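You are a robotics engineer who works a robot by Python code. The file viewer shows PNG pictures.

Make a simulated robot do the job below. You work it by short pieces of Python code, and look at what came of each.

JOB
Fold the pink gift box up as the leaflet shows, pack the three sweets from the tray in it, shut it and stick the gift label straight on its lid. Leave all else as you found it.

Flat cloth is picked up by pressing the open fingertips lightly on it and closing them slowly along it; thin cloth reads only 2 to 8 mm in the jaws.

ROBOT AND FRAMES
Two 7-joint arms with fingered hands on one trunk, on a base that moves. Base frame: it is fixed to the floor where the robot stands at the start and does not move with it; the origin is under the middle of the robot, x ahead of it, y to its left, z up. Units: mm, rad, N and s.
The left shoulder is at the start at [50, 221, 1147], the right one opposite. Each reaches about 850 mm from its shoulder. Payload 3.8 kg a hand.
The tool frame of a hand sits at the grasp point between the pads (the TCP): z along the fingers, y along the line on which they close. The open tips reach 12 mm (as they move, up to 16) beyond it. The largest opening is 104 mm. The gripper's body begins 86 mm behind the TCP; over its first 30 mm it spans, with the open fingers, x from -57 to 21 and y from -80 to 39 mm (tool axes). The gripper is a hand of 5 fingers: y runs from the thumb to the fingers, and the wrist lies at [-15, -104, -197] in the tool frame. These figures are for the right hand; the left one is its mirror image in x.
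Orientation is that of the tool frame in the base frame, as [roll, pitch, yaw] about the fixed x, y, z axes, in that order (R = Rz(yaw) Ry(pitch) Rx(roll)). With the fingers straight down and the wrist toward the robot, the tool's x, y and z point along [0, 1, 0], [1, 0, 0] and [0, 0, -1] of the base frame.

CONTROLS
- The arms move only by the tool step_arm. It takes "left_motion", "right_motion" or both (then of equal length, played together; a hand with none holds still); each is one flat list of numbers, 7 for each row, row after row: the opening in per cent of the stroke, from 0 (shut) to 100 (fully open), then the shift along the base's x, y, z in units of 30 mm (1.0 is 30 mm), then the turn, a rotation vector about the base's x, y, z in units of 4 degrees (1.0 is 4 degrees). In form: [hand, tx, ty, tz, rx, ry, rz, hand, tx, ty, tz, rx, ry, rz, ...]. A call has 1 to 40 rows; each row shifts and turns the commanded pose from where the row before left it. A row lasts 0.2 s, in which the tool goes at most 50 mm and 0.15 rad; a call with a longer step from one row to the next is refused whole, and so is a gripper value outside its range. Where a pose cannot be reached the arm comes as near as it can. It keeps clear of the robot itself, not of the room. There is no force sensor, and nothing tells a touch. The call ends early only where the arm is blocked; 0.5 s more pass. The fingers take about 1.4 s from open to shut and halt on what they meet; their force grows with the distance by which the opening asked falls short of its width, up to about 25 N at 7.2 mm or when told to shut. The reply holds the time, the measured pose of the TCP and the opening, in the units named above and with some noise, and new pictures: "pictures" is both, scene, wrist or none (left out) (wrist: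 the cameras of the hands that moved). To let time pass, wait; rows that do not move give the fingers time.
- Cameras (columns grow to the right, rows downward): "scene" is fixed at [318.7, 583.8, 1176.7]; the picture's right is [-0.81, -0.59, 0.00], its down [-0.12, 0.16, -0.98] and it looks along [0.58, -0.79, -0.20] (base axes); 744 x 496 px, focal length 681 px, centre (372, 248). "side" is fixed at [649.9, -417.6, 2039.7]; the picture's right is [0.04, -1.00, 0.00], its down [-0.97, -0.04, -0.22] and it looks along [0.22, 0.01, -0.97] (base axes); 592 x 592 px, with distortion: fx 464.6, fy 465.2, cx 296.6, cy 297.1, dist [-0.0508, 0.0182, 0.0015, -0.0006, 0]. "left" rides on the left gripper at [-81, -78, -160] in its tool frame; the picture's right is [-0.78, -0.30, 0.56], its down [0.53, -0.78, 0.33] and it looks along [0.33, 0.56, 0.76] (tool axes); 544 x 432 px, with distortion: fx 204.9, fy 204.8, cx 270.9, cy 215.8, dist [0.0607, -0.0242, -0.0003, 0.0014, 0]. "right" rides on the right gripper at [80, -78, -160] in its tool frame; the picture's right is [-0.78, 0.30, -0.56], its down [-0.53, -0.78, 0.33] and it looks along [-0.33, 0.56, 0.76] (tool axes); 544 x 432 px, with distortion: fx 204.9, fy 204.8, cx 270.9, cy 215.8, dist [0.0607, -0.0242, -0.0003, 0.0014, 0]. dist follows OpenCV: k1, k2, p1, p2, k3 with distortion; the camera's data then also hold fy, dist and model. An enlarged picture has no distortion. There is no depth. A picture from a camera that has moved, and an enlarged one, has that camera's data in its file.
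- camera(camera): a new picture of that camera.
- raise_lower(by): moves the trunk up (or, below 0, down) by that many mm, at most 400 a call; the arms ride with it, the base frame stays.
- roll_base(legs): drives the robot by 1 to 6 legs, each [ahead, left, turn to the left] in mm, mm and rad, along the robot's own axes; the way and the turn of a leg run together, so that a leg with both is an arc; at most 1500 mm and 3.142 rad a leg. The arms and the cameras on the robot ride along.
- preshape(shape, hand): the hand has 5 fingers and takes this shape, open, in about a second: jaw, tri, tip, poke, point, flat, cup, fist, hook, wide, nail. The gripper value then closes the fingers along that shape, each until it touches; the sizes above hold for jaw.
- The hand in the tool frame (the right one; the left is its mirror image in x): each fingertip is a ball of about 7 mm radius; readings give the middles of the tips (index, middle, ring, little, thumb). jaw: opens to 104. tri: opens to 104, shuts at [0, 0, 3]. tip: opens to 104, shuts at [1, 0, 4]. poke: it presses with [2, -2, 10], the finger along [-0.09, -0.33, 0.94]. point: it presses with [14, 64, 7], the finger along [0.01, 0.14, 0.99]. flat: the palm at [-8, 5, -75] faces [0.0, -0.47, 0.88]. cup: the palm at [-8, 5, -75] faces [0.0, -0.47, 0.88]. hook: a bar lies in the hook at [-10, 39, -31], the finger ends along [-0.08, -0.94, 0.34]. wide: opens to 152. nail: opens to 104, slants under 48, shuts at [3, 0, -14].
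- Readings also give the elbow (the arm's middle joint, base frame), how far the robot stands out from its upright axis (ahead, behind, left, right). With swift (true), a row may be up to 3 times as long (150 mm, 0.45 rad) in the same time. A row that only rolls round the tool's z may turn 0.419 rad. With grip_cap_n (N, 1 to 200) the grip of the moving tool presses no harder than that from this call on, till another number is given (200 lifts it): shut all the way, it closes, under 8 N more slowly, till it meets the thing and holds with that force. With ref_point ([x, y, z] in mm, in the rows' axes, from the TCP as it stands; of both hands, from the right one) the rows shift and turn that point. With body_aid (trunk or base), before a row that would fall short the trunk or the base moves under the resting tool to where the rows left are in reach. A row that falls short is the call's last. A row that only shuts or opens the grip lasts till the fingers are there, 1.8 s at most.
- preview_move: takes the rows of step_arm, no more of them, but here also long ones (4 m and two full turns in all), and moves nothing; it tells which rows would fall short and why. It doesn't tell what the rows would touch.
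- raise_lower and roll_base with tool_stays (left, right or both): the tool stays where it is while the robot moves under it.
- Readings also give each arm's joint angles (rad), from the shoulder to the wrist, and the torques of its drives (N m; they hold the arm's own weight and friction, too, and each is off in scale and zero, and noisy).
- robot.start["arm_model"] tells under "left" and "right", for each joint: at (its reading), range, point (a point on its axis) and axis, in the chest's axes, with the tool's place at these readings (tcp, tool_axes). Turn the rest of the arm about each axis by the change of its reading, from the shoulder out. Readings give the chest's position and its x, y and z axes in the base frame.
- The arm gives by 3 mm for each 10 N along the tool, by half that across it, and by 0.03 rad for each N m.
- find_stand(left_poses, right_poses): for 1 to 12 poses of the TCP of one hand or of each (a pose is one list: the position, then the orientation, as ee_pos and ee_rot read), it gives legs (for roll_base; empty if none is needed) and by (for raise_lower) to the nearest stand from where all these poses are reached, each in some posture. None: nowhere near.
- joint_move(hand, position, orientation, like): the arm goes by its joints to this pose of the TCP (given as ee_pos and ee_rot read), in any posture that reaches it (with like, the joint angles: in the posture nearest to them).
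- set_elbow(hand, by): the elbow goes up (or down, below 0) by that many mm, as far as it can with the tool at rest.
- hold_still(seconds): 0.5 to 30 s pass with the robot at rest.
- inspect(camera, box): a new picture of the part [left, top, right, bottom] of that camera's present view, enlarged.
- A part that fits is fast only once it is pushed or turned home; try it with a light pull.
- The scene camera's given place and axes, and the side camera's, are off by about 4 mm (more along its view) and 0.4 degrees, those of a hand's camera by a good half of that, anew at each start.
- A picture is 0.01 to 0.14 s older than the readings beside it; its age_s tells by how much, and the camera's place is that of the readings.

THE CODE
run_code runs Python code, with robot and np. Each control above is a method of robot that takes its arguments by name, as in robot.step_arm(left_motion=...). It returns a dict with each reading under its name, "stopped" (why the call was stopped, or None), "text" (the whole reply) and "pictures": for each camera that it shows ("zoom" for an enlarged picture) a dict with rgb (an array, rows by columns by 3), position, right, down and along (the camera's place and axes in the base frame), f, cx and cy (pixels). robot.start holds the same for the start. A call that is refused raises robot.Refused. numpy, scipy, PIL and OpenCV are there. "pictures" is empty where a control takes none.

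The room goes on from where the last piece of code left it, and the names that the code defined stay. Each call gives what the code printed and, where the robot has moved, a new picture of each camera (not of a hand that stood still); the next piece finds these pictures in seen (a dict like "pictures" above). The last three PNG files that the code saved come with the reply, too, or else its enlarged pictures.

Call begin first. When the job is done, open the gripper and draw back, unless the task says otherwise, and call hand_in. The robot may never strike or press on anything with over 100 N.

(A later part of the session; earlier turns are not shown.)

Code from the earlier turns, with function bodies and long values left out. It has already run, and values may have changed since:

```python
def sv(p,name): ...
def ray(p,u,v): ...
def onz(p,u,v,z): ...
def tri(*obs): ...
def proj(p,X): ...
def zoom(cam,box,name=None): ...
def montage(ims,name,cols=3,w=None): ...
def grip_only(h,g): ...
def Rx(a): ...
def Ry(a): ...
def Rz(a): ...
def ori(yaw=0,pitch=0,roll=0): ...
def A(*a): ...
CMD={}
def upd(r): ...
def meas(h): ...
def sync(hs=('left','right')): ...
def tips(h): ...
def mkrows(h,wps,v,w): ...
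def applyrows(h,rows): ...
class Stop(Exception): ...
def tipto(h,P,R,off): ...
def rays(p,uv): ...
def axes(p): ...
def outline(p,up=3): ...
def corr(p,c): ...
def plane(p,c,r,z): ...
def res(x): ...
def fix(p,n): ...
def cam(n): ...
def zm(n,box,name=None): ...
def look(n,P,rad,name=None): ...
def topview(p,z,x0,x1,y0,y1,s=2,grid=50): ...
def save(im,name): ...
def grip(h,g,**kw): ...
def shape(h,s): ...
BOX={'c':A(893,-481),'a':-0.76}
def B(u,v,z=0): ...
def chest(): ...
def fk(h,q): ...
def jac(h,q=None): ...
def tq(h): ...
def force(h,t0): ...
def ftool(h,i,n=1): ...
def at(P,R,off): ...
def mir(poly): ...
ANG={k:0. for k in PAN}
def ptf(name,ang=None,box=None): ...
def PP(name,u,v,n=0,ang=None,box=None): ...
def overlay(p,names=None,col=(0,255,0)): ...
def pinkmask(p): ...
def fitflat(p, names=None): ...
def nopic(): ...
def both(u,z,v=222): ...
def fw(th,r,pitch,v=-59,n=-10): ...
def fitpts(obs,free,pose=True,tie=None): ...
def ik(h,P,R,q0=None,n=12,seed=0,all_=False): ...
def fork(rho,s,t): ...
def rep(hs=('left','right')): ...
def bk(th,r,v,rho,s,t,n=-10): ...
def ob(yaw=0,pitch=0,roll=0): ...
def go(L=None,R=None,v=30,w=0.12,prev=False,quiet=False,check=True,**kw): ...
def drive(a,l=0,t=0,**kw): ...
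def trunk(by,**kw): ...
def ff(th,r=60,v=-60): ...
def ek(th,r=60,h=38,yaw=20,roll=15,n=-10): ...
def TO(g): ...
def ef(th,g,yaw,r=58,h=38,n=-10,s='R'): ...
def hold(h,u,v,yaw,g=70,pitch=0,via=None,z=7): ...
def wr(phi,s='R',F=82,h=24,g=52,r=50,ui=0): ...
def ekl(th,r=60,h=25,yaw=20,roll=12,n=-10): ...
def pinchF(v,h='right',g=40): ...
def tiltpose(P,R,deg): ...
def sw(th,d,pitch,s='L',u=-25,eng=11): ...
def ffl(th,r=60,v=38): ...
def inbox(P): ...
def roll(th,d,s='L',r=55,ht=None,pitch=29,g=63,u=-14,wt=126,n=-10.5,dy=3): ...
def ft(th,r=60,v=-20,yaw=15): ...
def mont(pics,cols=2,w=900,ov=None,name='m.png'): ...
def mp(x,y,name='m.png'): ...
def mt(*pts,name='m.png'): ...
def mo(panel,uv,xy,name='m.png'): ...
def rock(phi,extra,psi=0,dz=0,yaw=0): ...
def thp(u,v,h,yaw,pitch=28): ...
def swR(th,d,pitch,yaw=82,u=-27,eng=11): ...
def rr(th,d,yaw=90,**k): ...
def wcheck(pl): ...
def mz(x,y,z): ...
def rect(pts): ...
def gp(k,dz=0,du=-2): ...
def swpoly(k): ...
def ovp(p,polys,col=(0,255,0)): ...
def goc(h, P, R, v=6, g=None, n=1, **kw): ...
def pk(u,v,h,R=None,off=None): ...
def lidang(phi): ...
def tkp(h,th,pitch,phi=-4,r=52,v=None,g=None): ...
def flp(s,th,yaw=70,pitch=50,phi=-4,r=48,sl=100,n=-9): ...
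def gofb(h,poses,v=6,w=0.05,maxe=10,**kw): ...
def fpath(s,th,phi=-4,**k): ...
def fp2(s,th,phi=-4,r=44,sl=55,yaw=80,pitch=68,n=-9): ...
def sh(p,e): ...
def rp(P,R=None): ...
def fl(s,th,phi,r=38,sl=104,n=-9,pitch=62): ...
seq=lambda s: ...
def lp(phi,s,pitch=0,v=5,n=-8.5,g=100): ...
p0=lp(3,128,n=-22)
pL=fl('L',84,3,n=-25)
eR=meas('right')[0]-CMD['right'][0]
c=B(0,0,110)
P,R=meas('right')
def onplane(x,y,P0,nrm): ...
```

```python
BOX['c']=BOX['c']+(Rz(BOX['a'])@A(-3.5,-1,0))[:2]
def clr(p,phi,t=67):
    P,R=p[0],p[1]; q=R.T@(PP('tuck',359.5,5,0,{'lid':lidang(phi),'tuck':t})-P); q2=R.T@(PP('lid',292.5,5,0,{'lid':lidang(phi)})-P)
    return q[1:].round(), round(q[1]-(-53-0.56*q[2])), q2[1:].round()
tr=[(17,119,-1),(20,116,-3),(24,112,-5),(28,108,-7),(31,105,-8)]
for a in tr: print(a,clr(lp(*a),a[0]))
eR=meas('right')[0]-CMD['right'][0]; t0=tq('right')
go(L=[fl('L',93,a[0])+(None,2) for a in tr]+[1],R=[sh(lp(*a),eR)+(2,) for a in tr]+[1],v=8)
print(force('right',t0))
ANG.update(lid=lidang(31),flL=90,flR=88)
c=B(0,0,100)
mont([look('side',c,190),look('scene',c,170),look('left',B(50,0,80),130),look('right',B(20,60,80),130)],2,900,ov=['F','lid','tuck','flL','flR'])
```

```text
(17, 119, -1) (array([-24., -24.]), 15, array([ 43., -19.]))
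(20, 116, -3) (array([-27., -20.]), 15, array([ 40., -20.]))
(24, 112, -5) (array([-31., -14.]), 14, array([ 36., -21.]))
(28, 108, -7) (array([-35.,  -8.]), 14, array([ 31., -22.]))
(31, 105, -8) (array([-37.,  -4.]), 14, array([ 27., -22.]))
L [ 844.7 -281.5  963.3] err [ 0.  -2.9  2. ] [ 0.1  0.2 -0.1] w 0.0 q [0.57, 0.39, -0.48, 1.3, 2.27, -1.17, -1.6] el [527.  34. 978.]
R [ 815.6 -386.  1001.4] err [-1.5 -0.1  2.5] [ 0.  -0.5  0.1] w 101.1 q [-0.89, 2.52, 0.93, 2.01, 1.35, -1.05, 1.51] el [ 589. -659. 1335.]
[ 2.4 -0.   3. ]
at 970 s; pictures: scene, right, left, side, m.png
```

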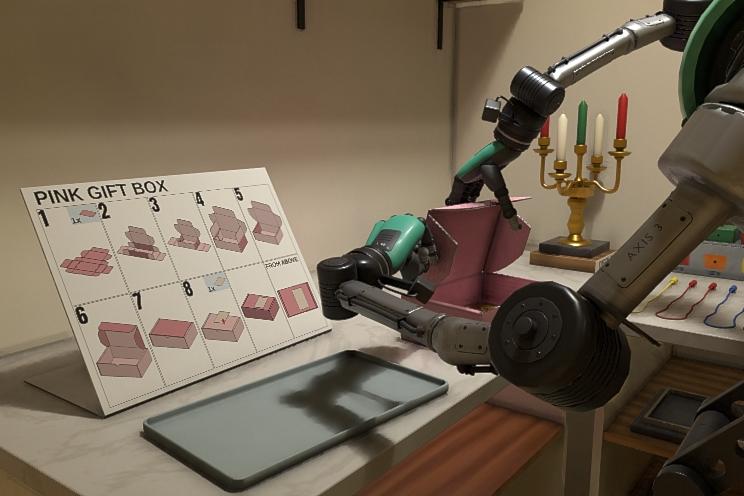

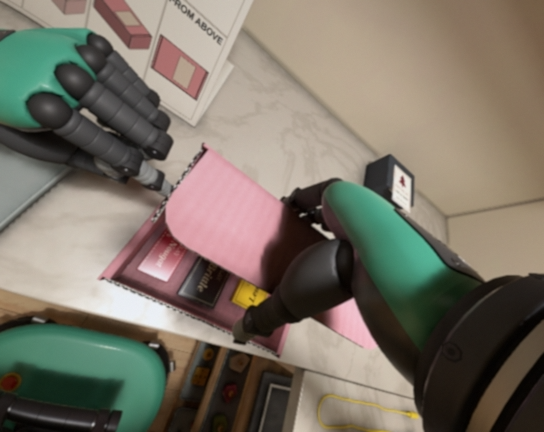

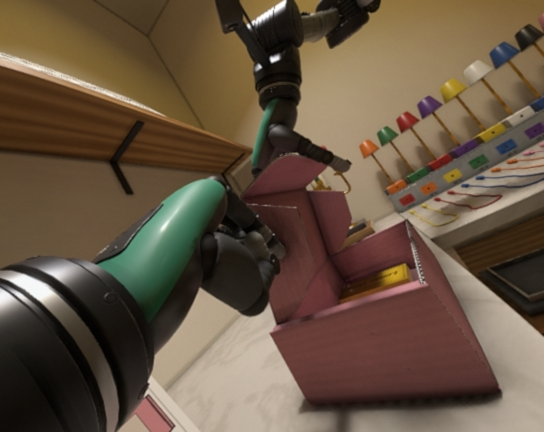

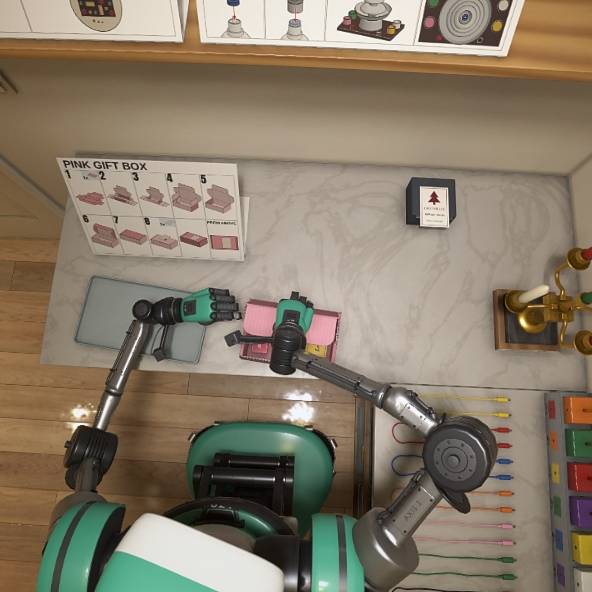

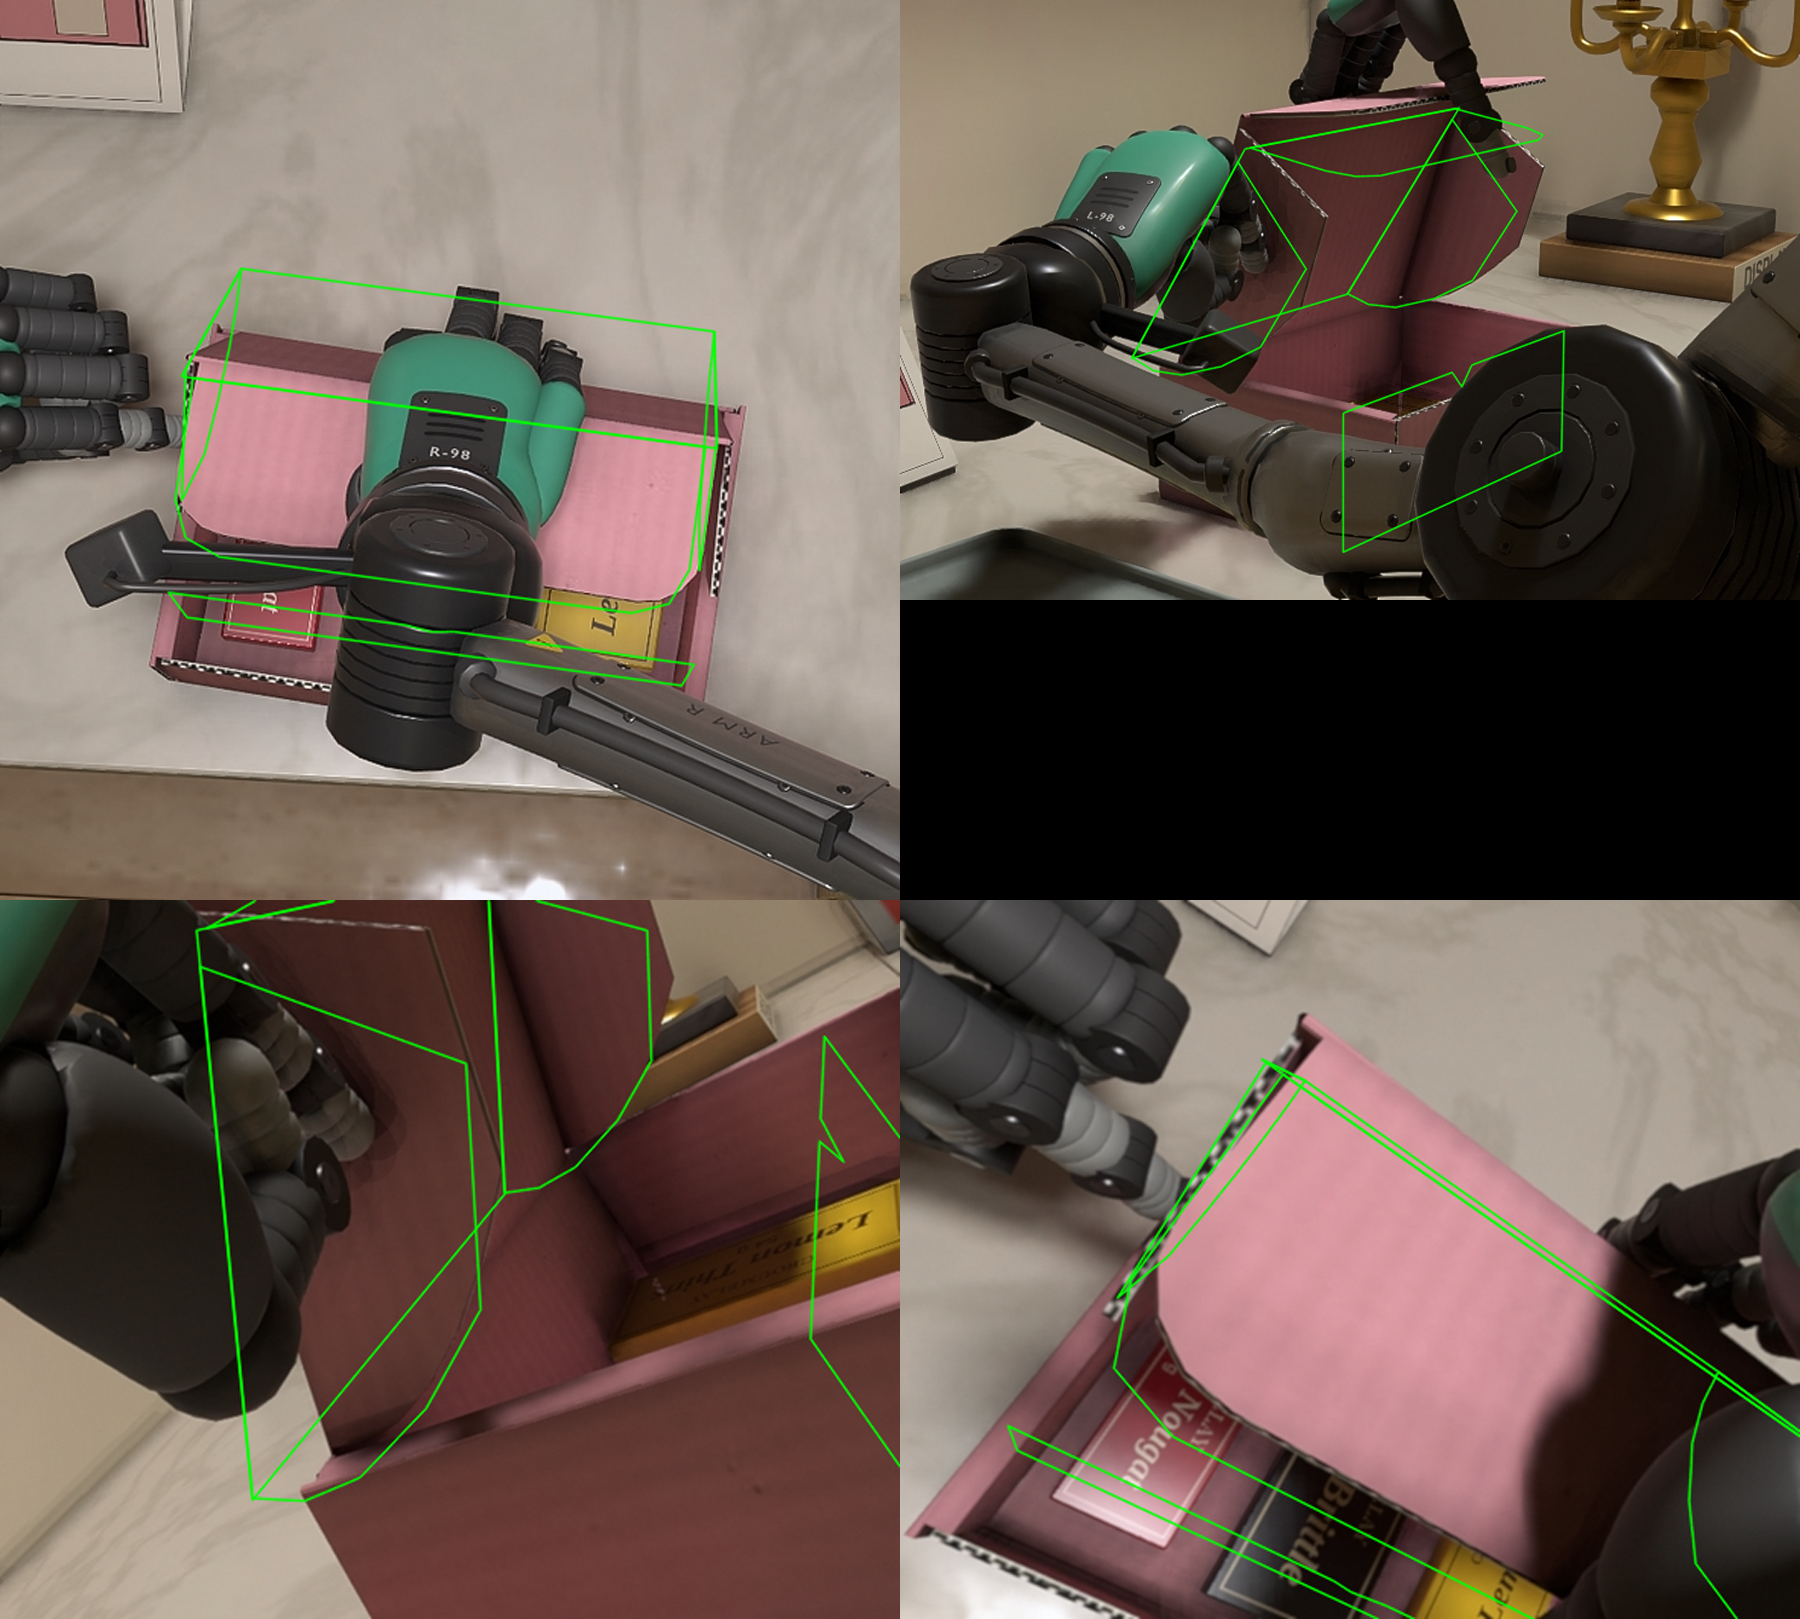

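```python
obs=[mo('F',(-147,113),(161,661)),mo('lid',(292.5,104.5),(189,357)),mo('lid',(292.5,-104.5),(730,440)),mo('lid',(147.5,-104.5),(727,410)),mo('base',(-74.5,116),(168,679)),
mo('flR',(264,-168),(717,595)),mo('flR',(264,-168),(1544,167)),mo('flR',(211,-168),(1519,246)),mo('lid',(292.5,104.5),(1241,117)),mo('F',(-147,113),(1395,419)),mo('flL',(264,168),(1326,216)),mo('lid',(147.5,-104.5),(1401,297)),mo('lid',(147.5,-104.5),(568,1151))]
fitpts(obs,['lid','flL','flR'])
mont([look('side',B(55,-108,75),45),look('left',B(55,-108,75),40),look('scene',B(55,-108,75),40),look('left',B(55,108,75),40)],2,800)
```

```text
box [ 814.1 -396.5] -7.2 {'lid': 14.6, 'flL': 92.2, 'flR': 85.1} res [0.9 1.7 1.3 3.7 2.9 0.4 0.9 1.5 0.3 2.2 0.2 2.8 3.9]
at 970 s; pictures: m.png
```

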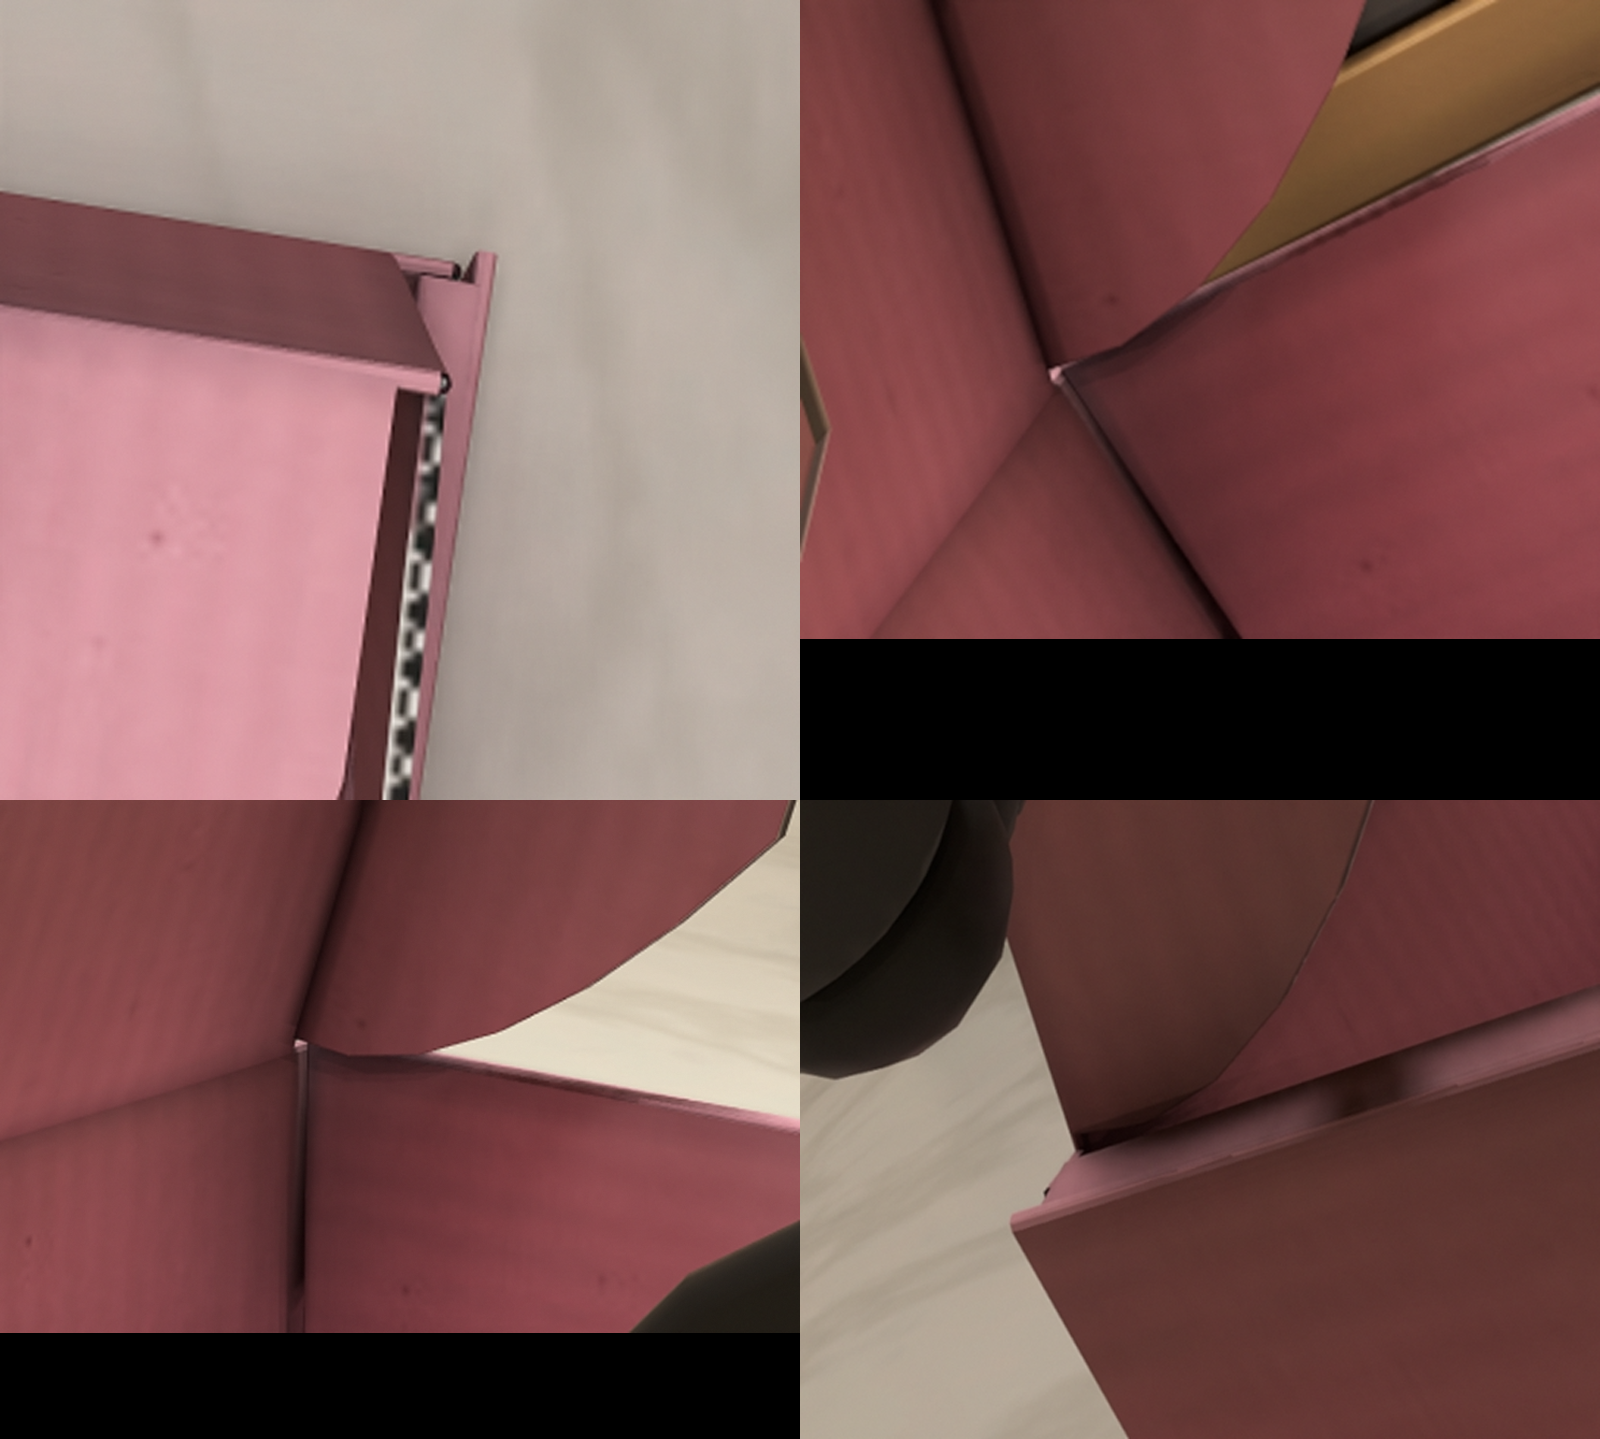

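```python
Rb=ob(-30,58)
P0=inbox(meas('left')[0])
L=[(B(P0[0]-10,P0[1]+45,P0[2]),None),pk(-100,150,110,ob(-65,60)),pk(-125,70,70,ob(-40,58)),pk(-105,0,52,Rb)]
go(L=L,v=25,prev=True)
go(L=L+[1],v=20)
print(inbox(meas('left')[0]))
c=B(-20,0,100)
mont([look('side',c,190),look('scene',c,170),look('left',B(-40,0,60),150),look('right',B(-40,30,80),130)],2,900,ov=['F','lid','tuck','flL','flR'])
```

```text
15 rows: every row is in reach
L [ 707.9 -380.8  871.5] err [ 0.7 -1.8  1.8] [ 0.1 -0.2 -0. ] w 0.0 q [-0.4, 0.04, -0.53, 1.95, 2.2, -0.21, -2.41] el [259. -69. 939.]
[-107.3    2.3   53. ]
at 975 s; pictures: scene, right, left, side, m.png
```

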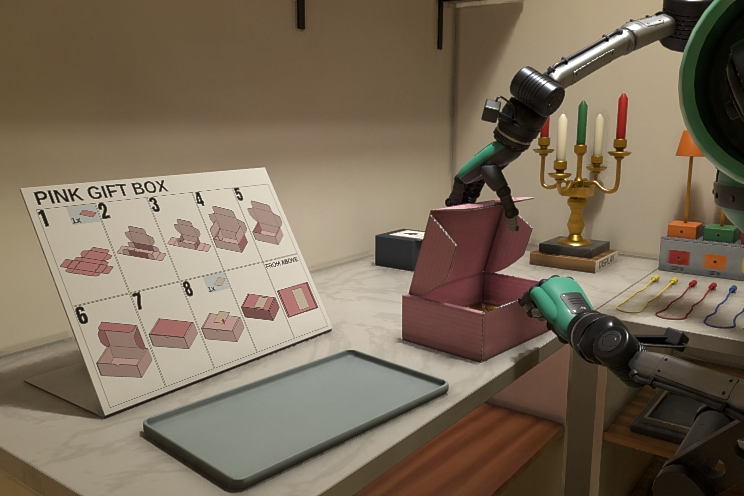

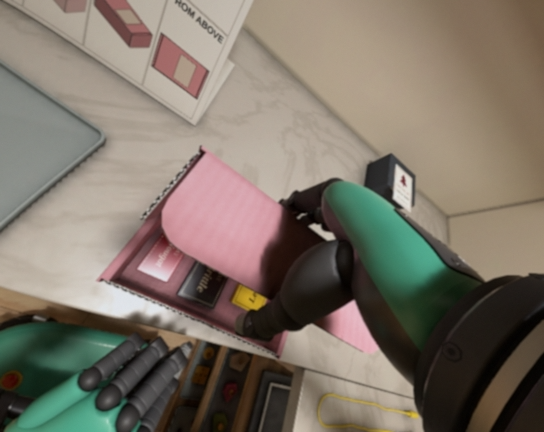

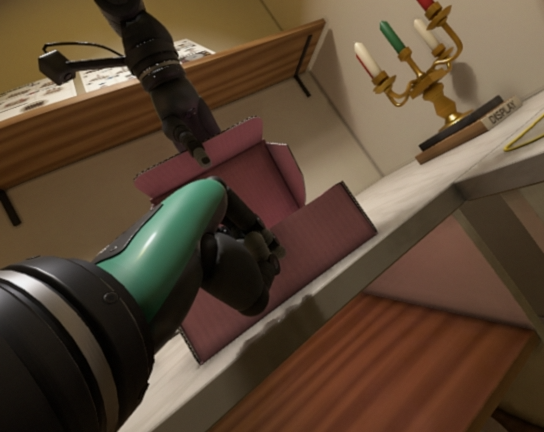

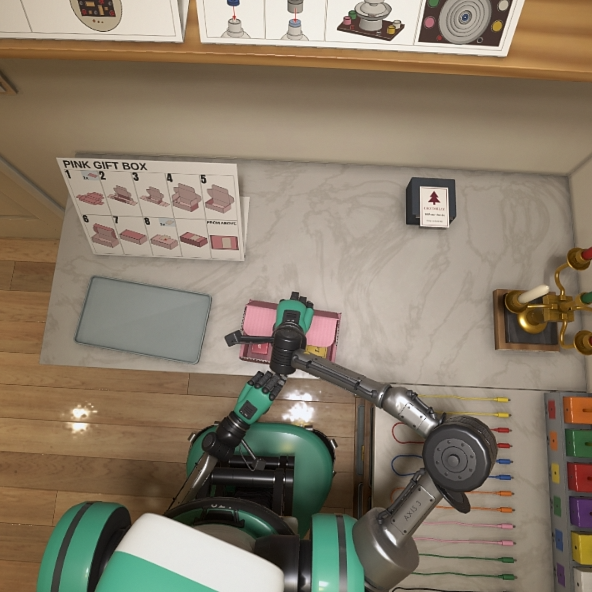

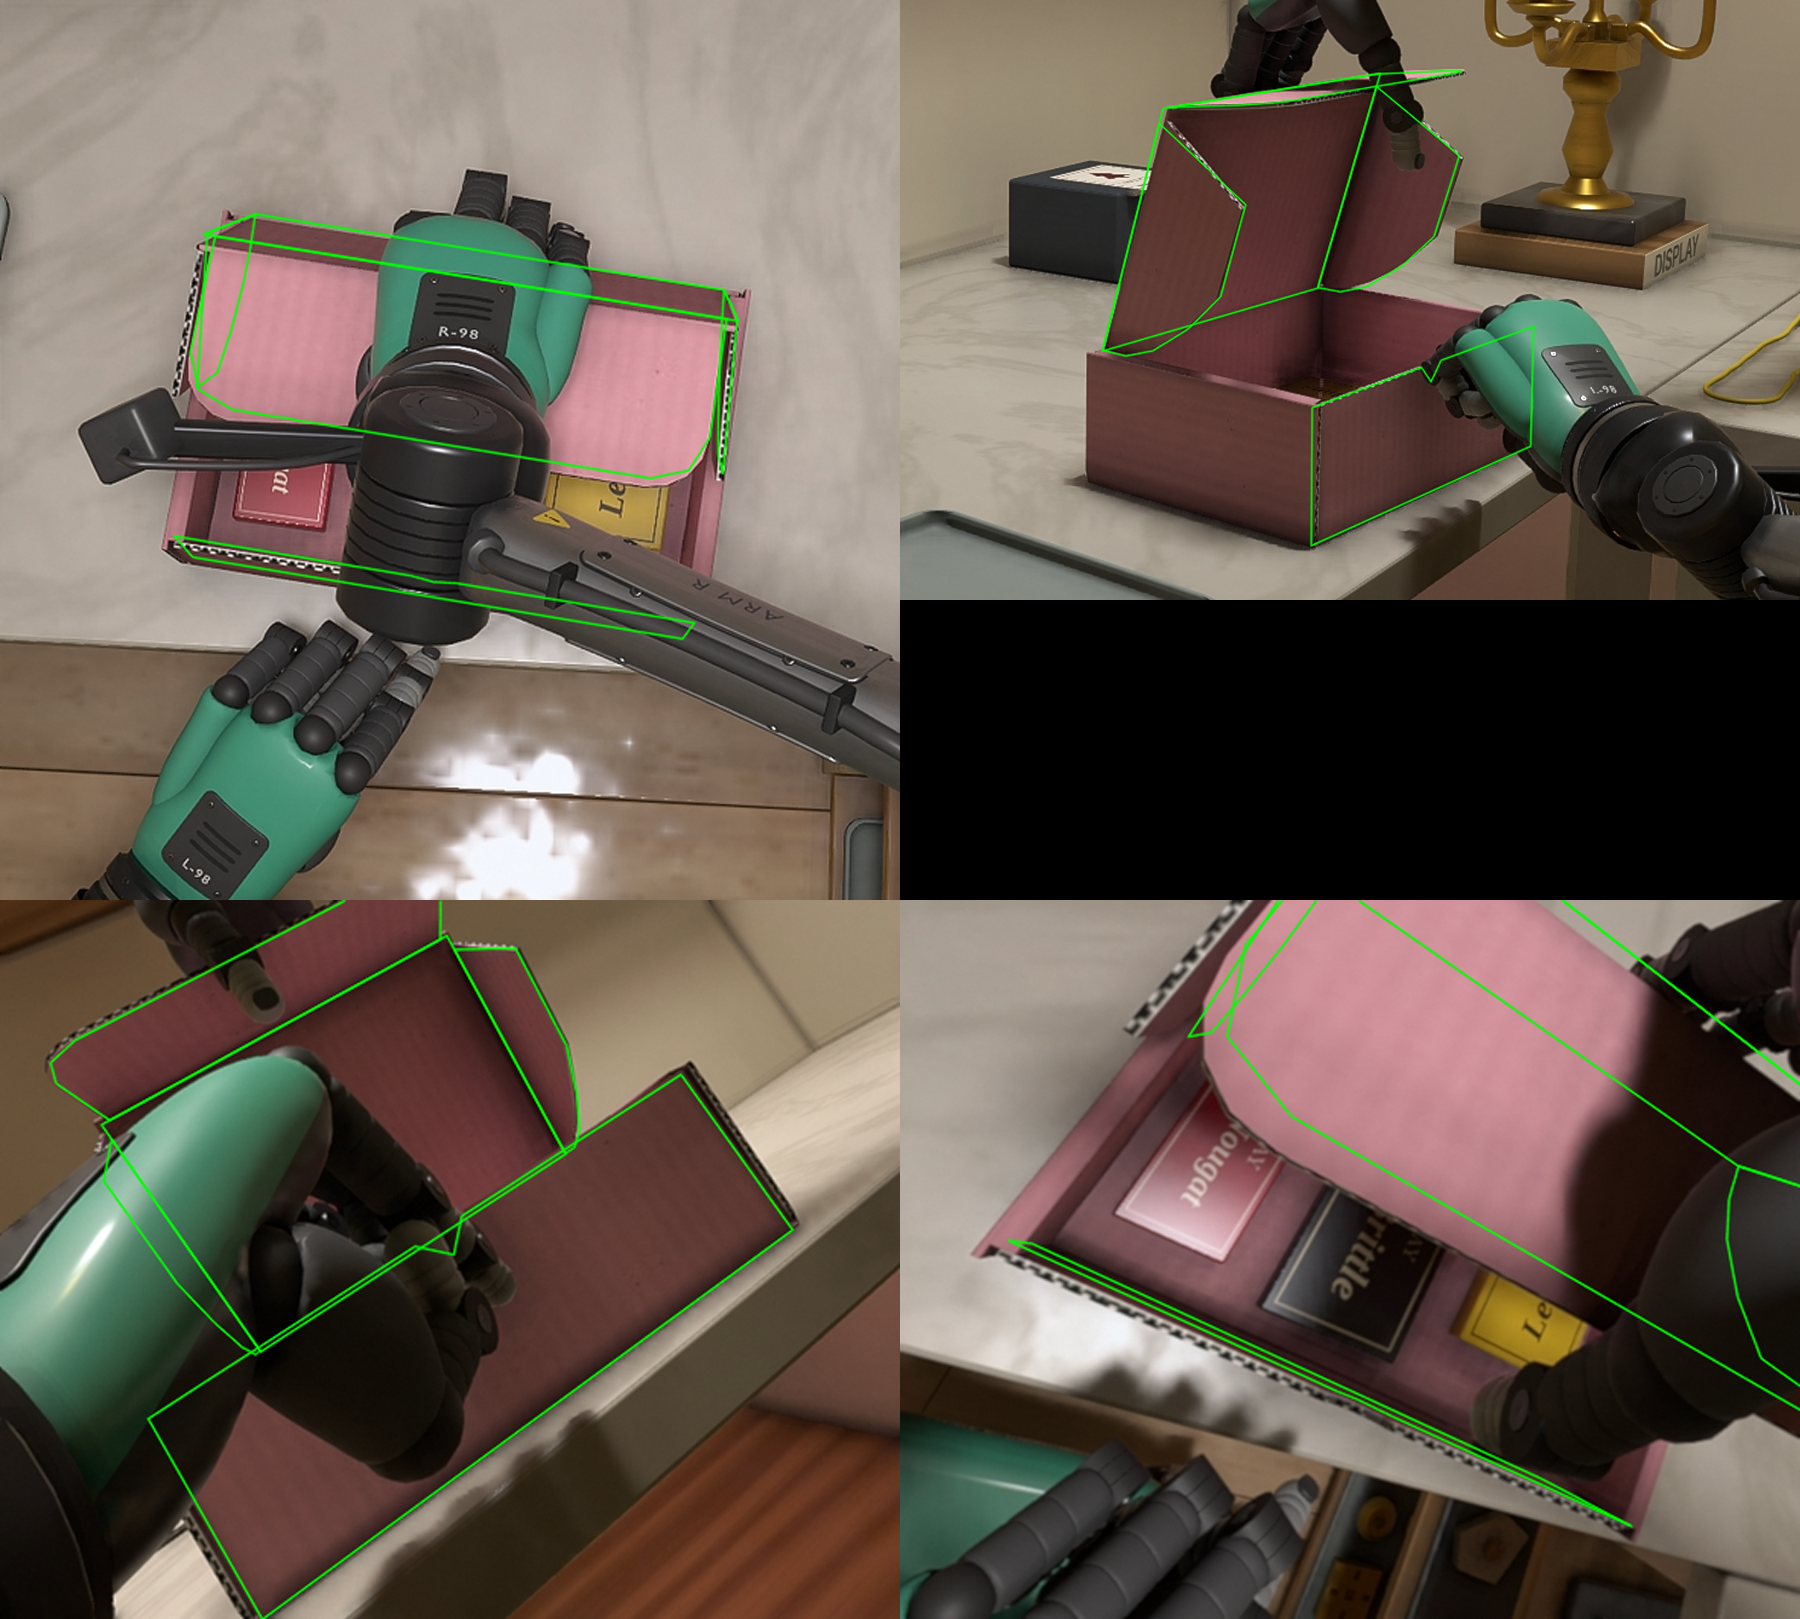

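```python
eL=meas('left')[0]-CMD['left'][0]
Rb=ob(-25,60)
t0=tq('right'); t1=tq('left')
go(L=[sh(pk(-88,0,55,Rb),eL),1],v=6,quiet=True); print(force('right',t0),force('left',t1),inbox(meas('left')[0]))
go(L=[sh(pk(-77,0,55,Rb),eL)+(None,4),1],R=[(CMD['right'][0]+A(1,0,-4),None,None,4),1],v=3); print(force('right',t0),force('left',t1),inbox(meas('left')[0]))
mont([look('side',c,190),look('scene',c,170),look('scene',B(55,108,75),40),look('scene',B(55,-108,75),40)],2,900)
```

```text
PREVIEW 4 rows, chunk 0 left hand would fall short: row 3 (row 3: the arm would meet the robot's body; short by 5.0 mm and 0.035 rad; another posture of the arm reaches the last pose; with body_aid the robot looks for a place from which the rows are in reach)
Traceback (most recent call last):
  File "code166", line 4, in <module>
    go(L=[sh(pk(-88,0,55,Rb),eL),1],v=6,quiet=True); print(force('right',t0),force('left',t1),inbox(meas('left')[0]))
    ~~^^^^^^^^^^^^^^^^^^^^^^^^^^^^^^^^^^^^^^^^^^^^^
  File "code46", line 13, in go
    if 'every row is in reach' not in t: print('PREVIEW',n,'rows, chunk',i,t); raise Stop('preview')
                                                                               ^^^^^^^^^^^^^^^^^^^^^
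Stop: preview
at 977 s; pictures: scene, side
```

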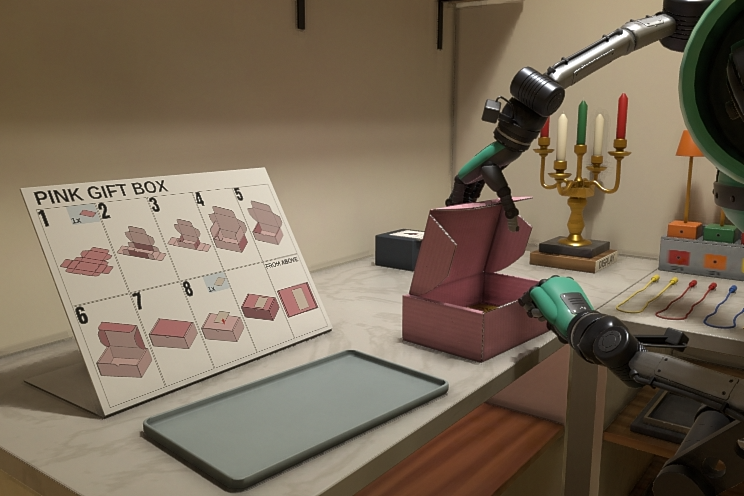

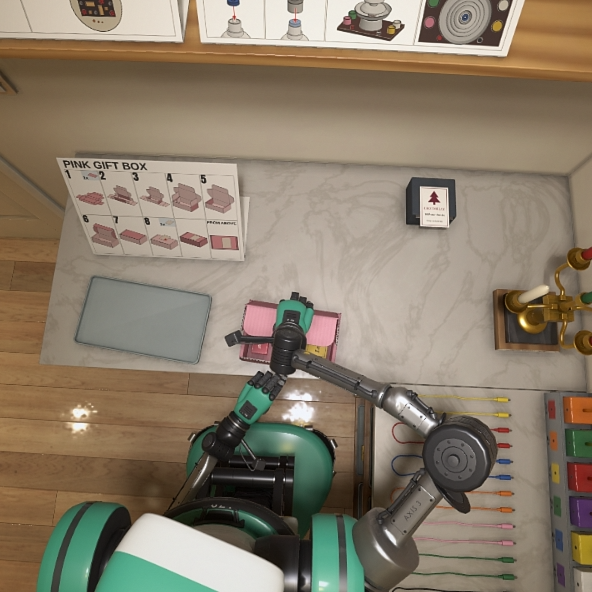

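```python
Rb=ob(-30,58)
t0=tq('right'); t1=tq('left')
go(L=[sh(pk(-88,0,55,Rb),eL),1],v=6,quiet=True); print(force('right',t0),force('left',t1),inbox(meas('left')[0]))
go(L=[sh(pk(-77,0,55,Rb),eL)+(None,4),1],R=[(CMD['right'][0]+A(1,0,-4),None,None,4),1],v=3); print(force('right',t0),force('left',t1),inbox(meas('left')[0]))
mont([look('side',c,190),look('scene',c,170),look('scene',B(55,108,75),40),look('scene',B(55,-108,75),40)],2,900)
```

```text
[-2.1 -1.   0.3] [-1.6 -0.9  1.2] [-90.8   5.1  54.7]
L [ 733.9 -382.   872.8] err [-0.3 -1.2  1.8] [ 0.1 -0.1 -0.2] w 0.0 q [-0.3, 0.05, -0.54, 1.9, 2.2, -0.17, -2.35] el [286. -65. 927.]
R [ 815.  -386.6  996.1] err [-3.1 -0.7  1.2] [-0.1 -0.1  0.1] w 98.8 q [-0.9, 2.52, 0.92, 2.01, 1.35, -1.04, 1.51] el [ 588. -657. 1332.]
[-0.5 -0.4 -0.4] [-7.6  1.7  1.8] [-81.4   4.4  54.3]
at 980 s; pictures: scene, right, left, side, m.png
```

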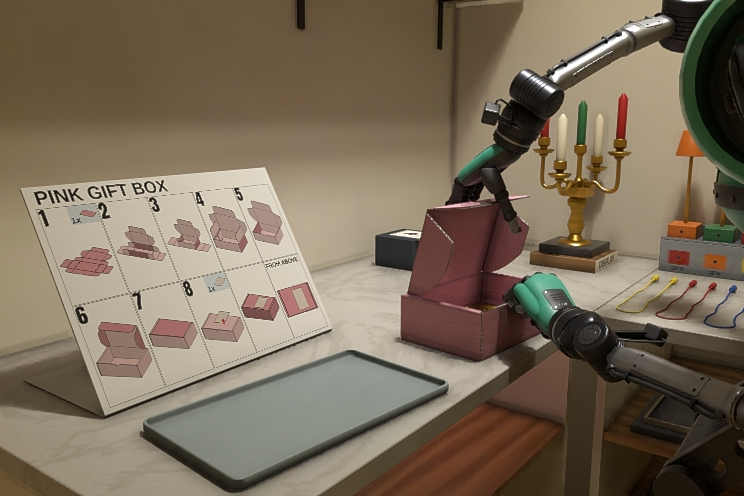

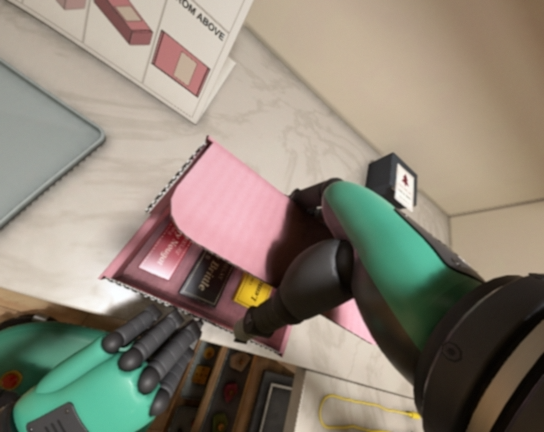

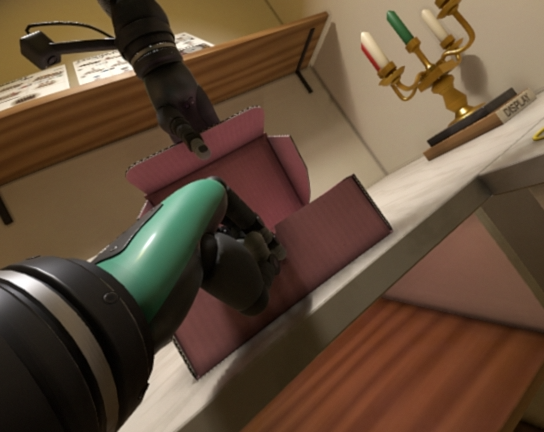

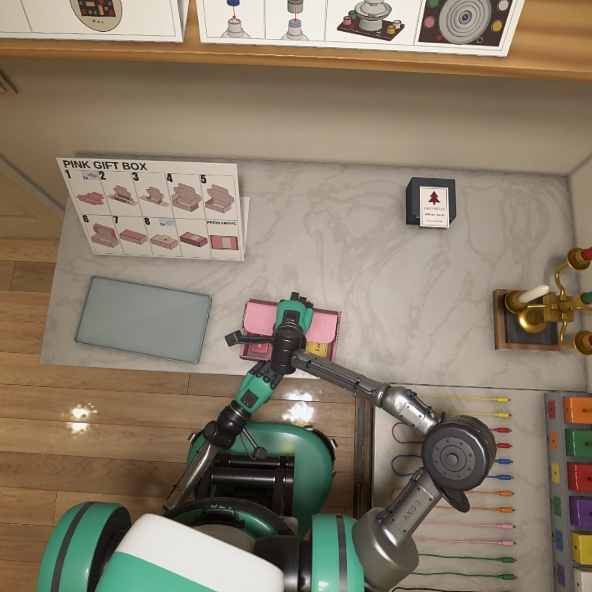

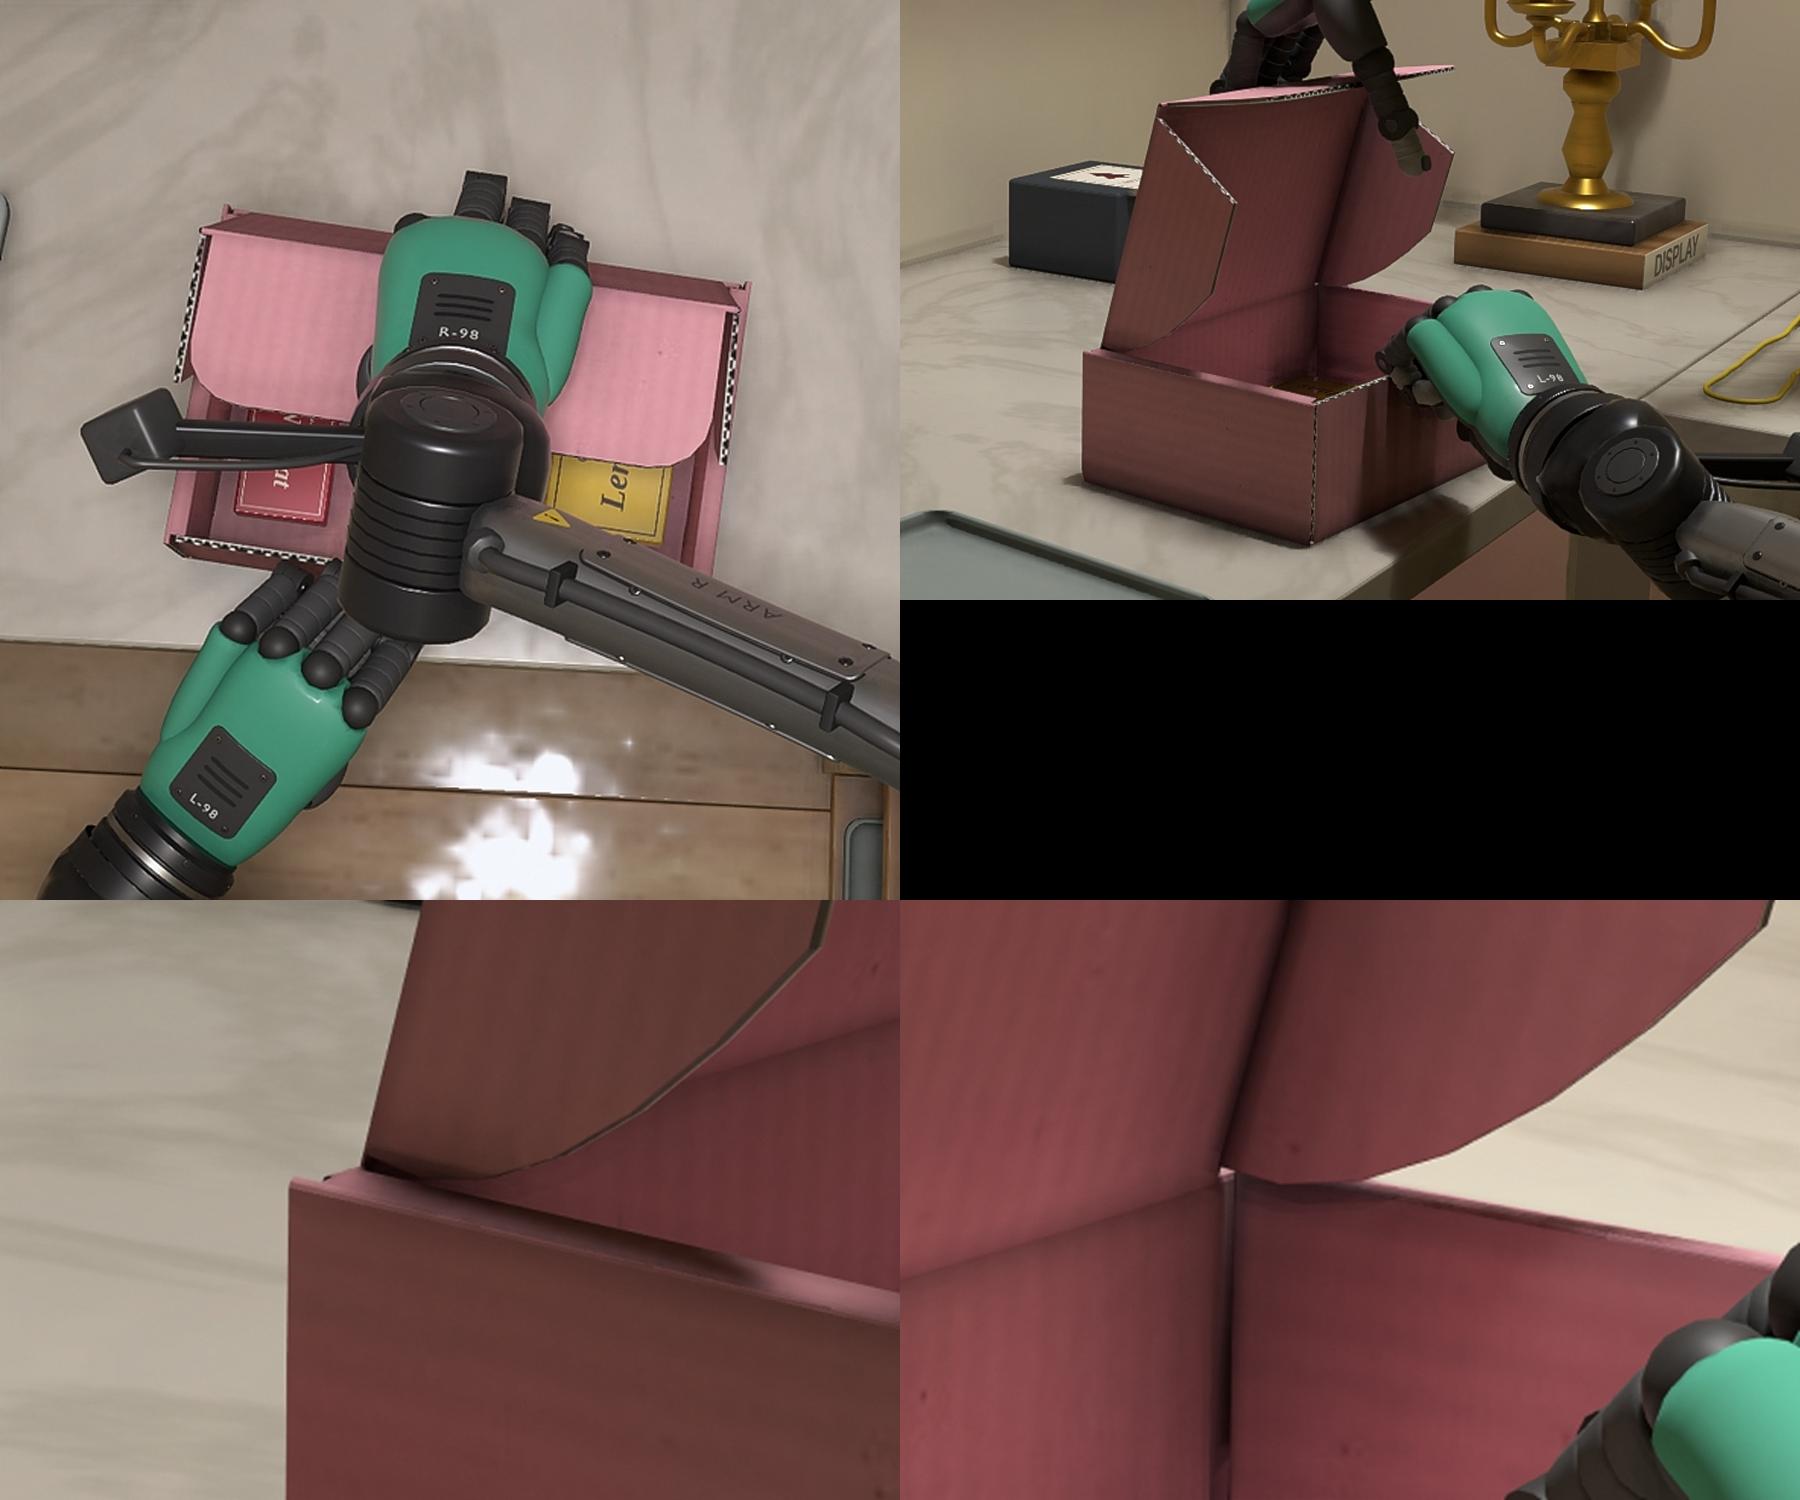

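```python
obs=[mo('F',(-147,113),(174,537)),mo('lid',(292.5,104.5),(203,231)),mo('lid',(292.5,-104.5),(738,311)),mo('base',(-74.5,116),(181,557)),
mo('flR',(264,-168),(723,463)),mo('flL',(264,168),(177,381)),mo('flR',(264,-168),(1454,153)),mo('flR',(211,-168),(1433,229)),mo('lid',(292.5,104.5),(1160,106)),mo('F',(-147,113),(1316,404)),mo('flL',(264,168),(1235,203)),mo('lid',(147.5,-104.5),(1316,284)),mo('base',(-74.5,116),(1311,543)),mo('base',(74.5,116),(1084,481)),mo('tuck',(359.5,-80),(1453,68)),mo('tuck',(359.5,-80),(662,465))]
fitpts(obs,['lid','flL','flR','tuck'])
r=robot.hold_still(seconds=0.5); upd(r); print([l for l in r['text'].split('\n') if 'tip' in l])
Rm,t=ptf('lid'); P,R=meas('right')
print('tuck tip in tool',R.T@(PP('tuck',359.5,5)-P),'lid tip',R.T@(PP('lid',292.5,5)-P))
mont([look('scene',B(20,0,210),70),look('right',B(20,0,210),70)],2,900)
```

```text
box [ 814.4 -396.7] -6.6 {'lid': 13.4, 'flL': 84.7, 'flR': 85.4, 'tuck': 66.5} res [1.1 1.1 0.7 3.1 1.  0.4 0.8 3.  0.4 2.  0.4 2.6 2.2 1.1 0.9 3.2]
['left_fingertips: [[-2.8, -0.9, 2.2], [8.9, -4.1, -46.7], [24.7, -7.4, -54.5], [37.3, -9.1, -60.8], [-6.1, -2.8, -41.3]]', 'right_fingertips: [[6.4, 59.1, 3.1], [-10.6, 58.4, 4.5], [-27.4, 59.0, 0.7], [-43.1, 54.8, -19.1], [1.0, -60.0, 0.3]]']
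tuck tip in tool [ -4.7 -35.8 -43.1] lid tip [ -5.9  31.2 -41.8]
at 980 s; pictures: scene, side, m.png
```

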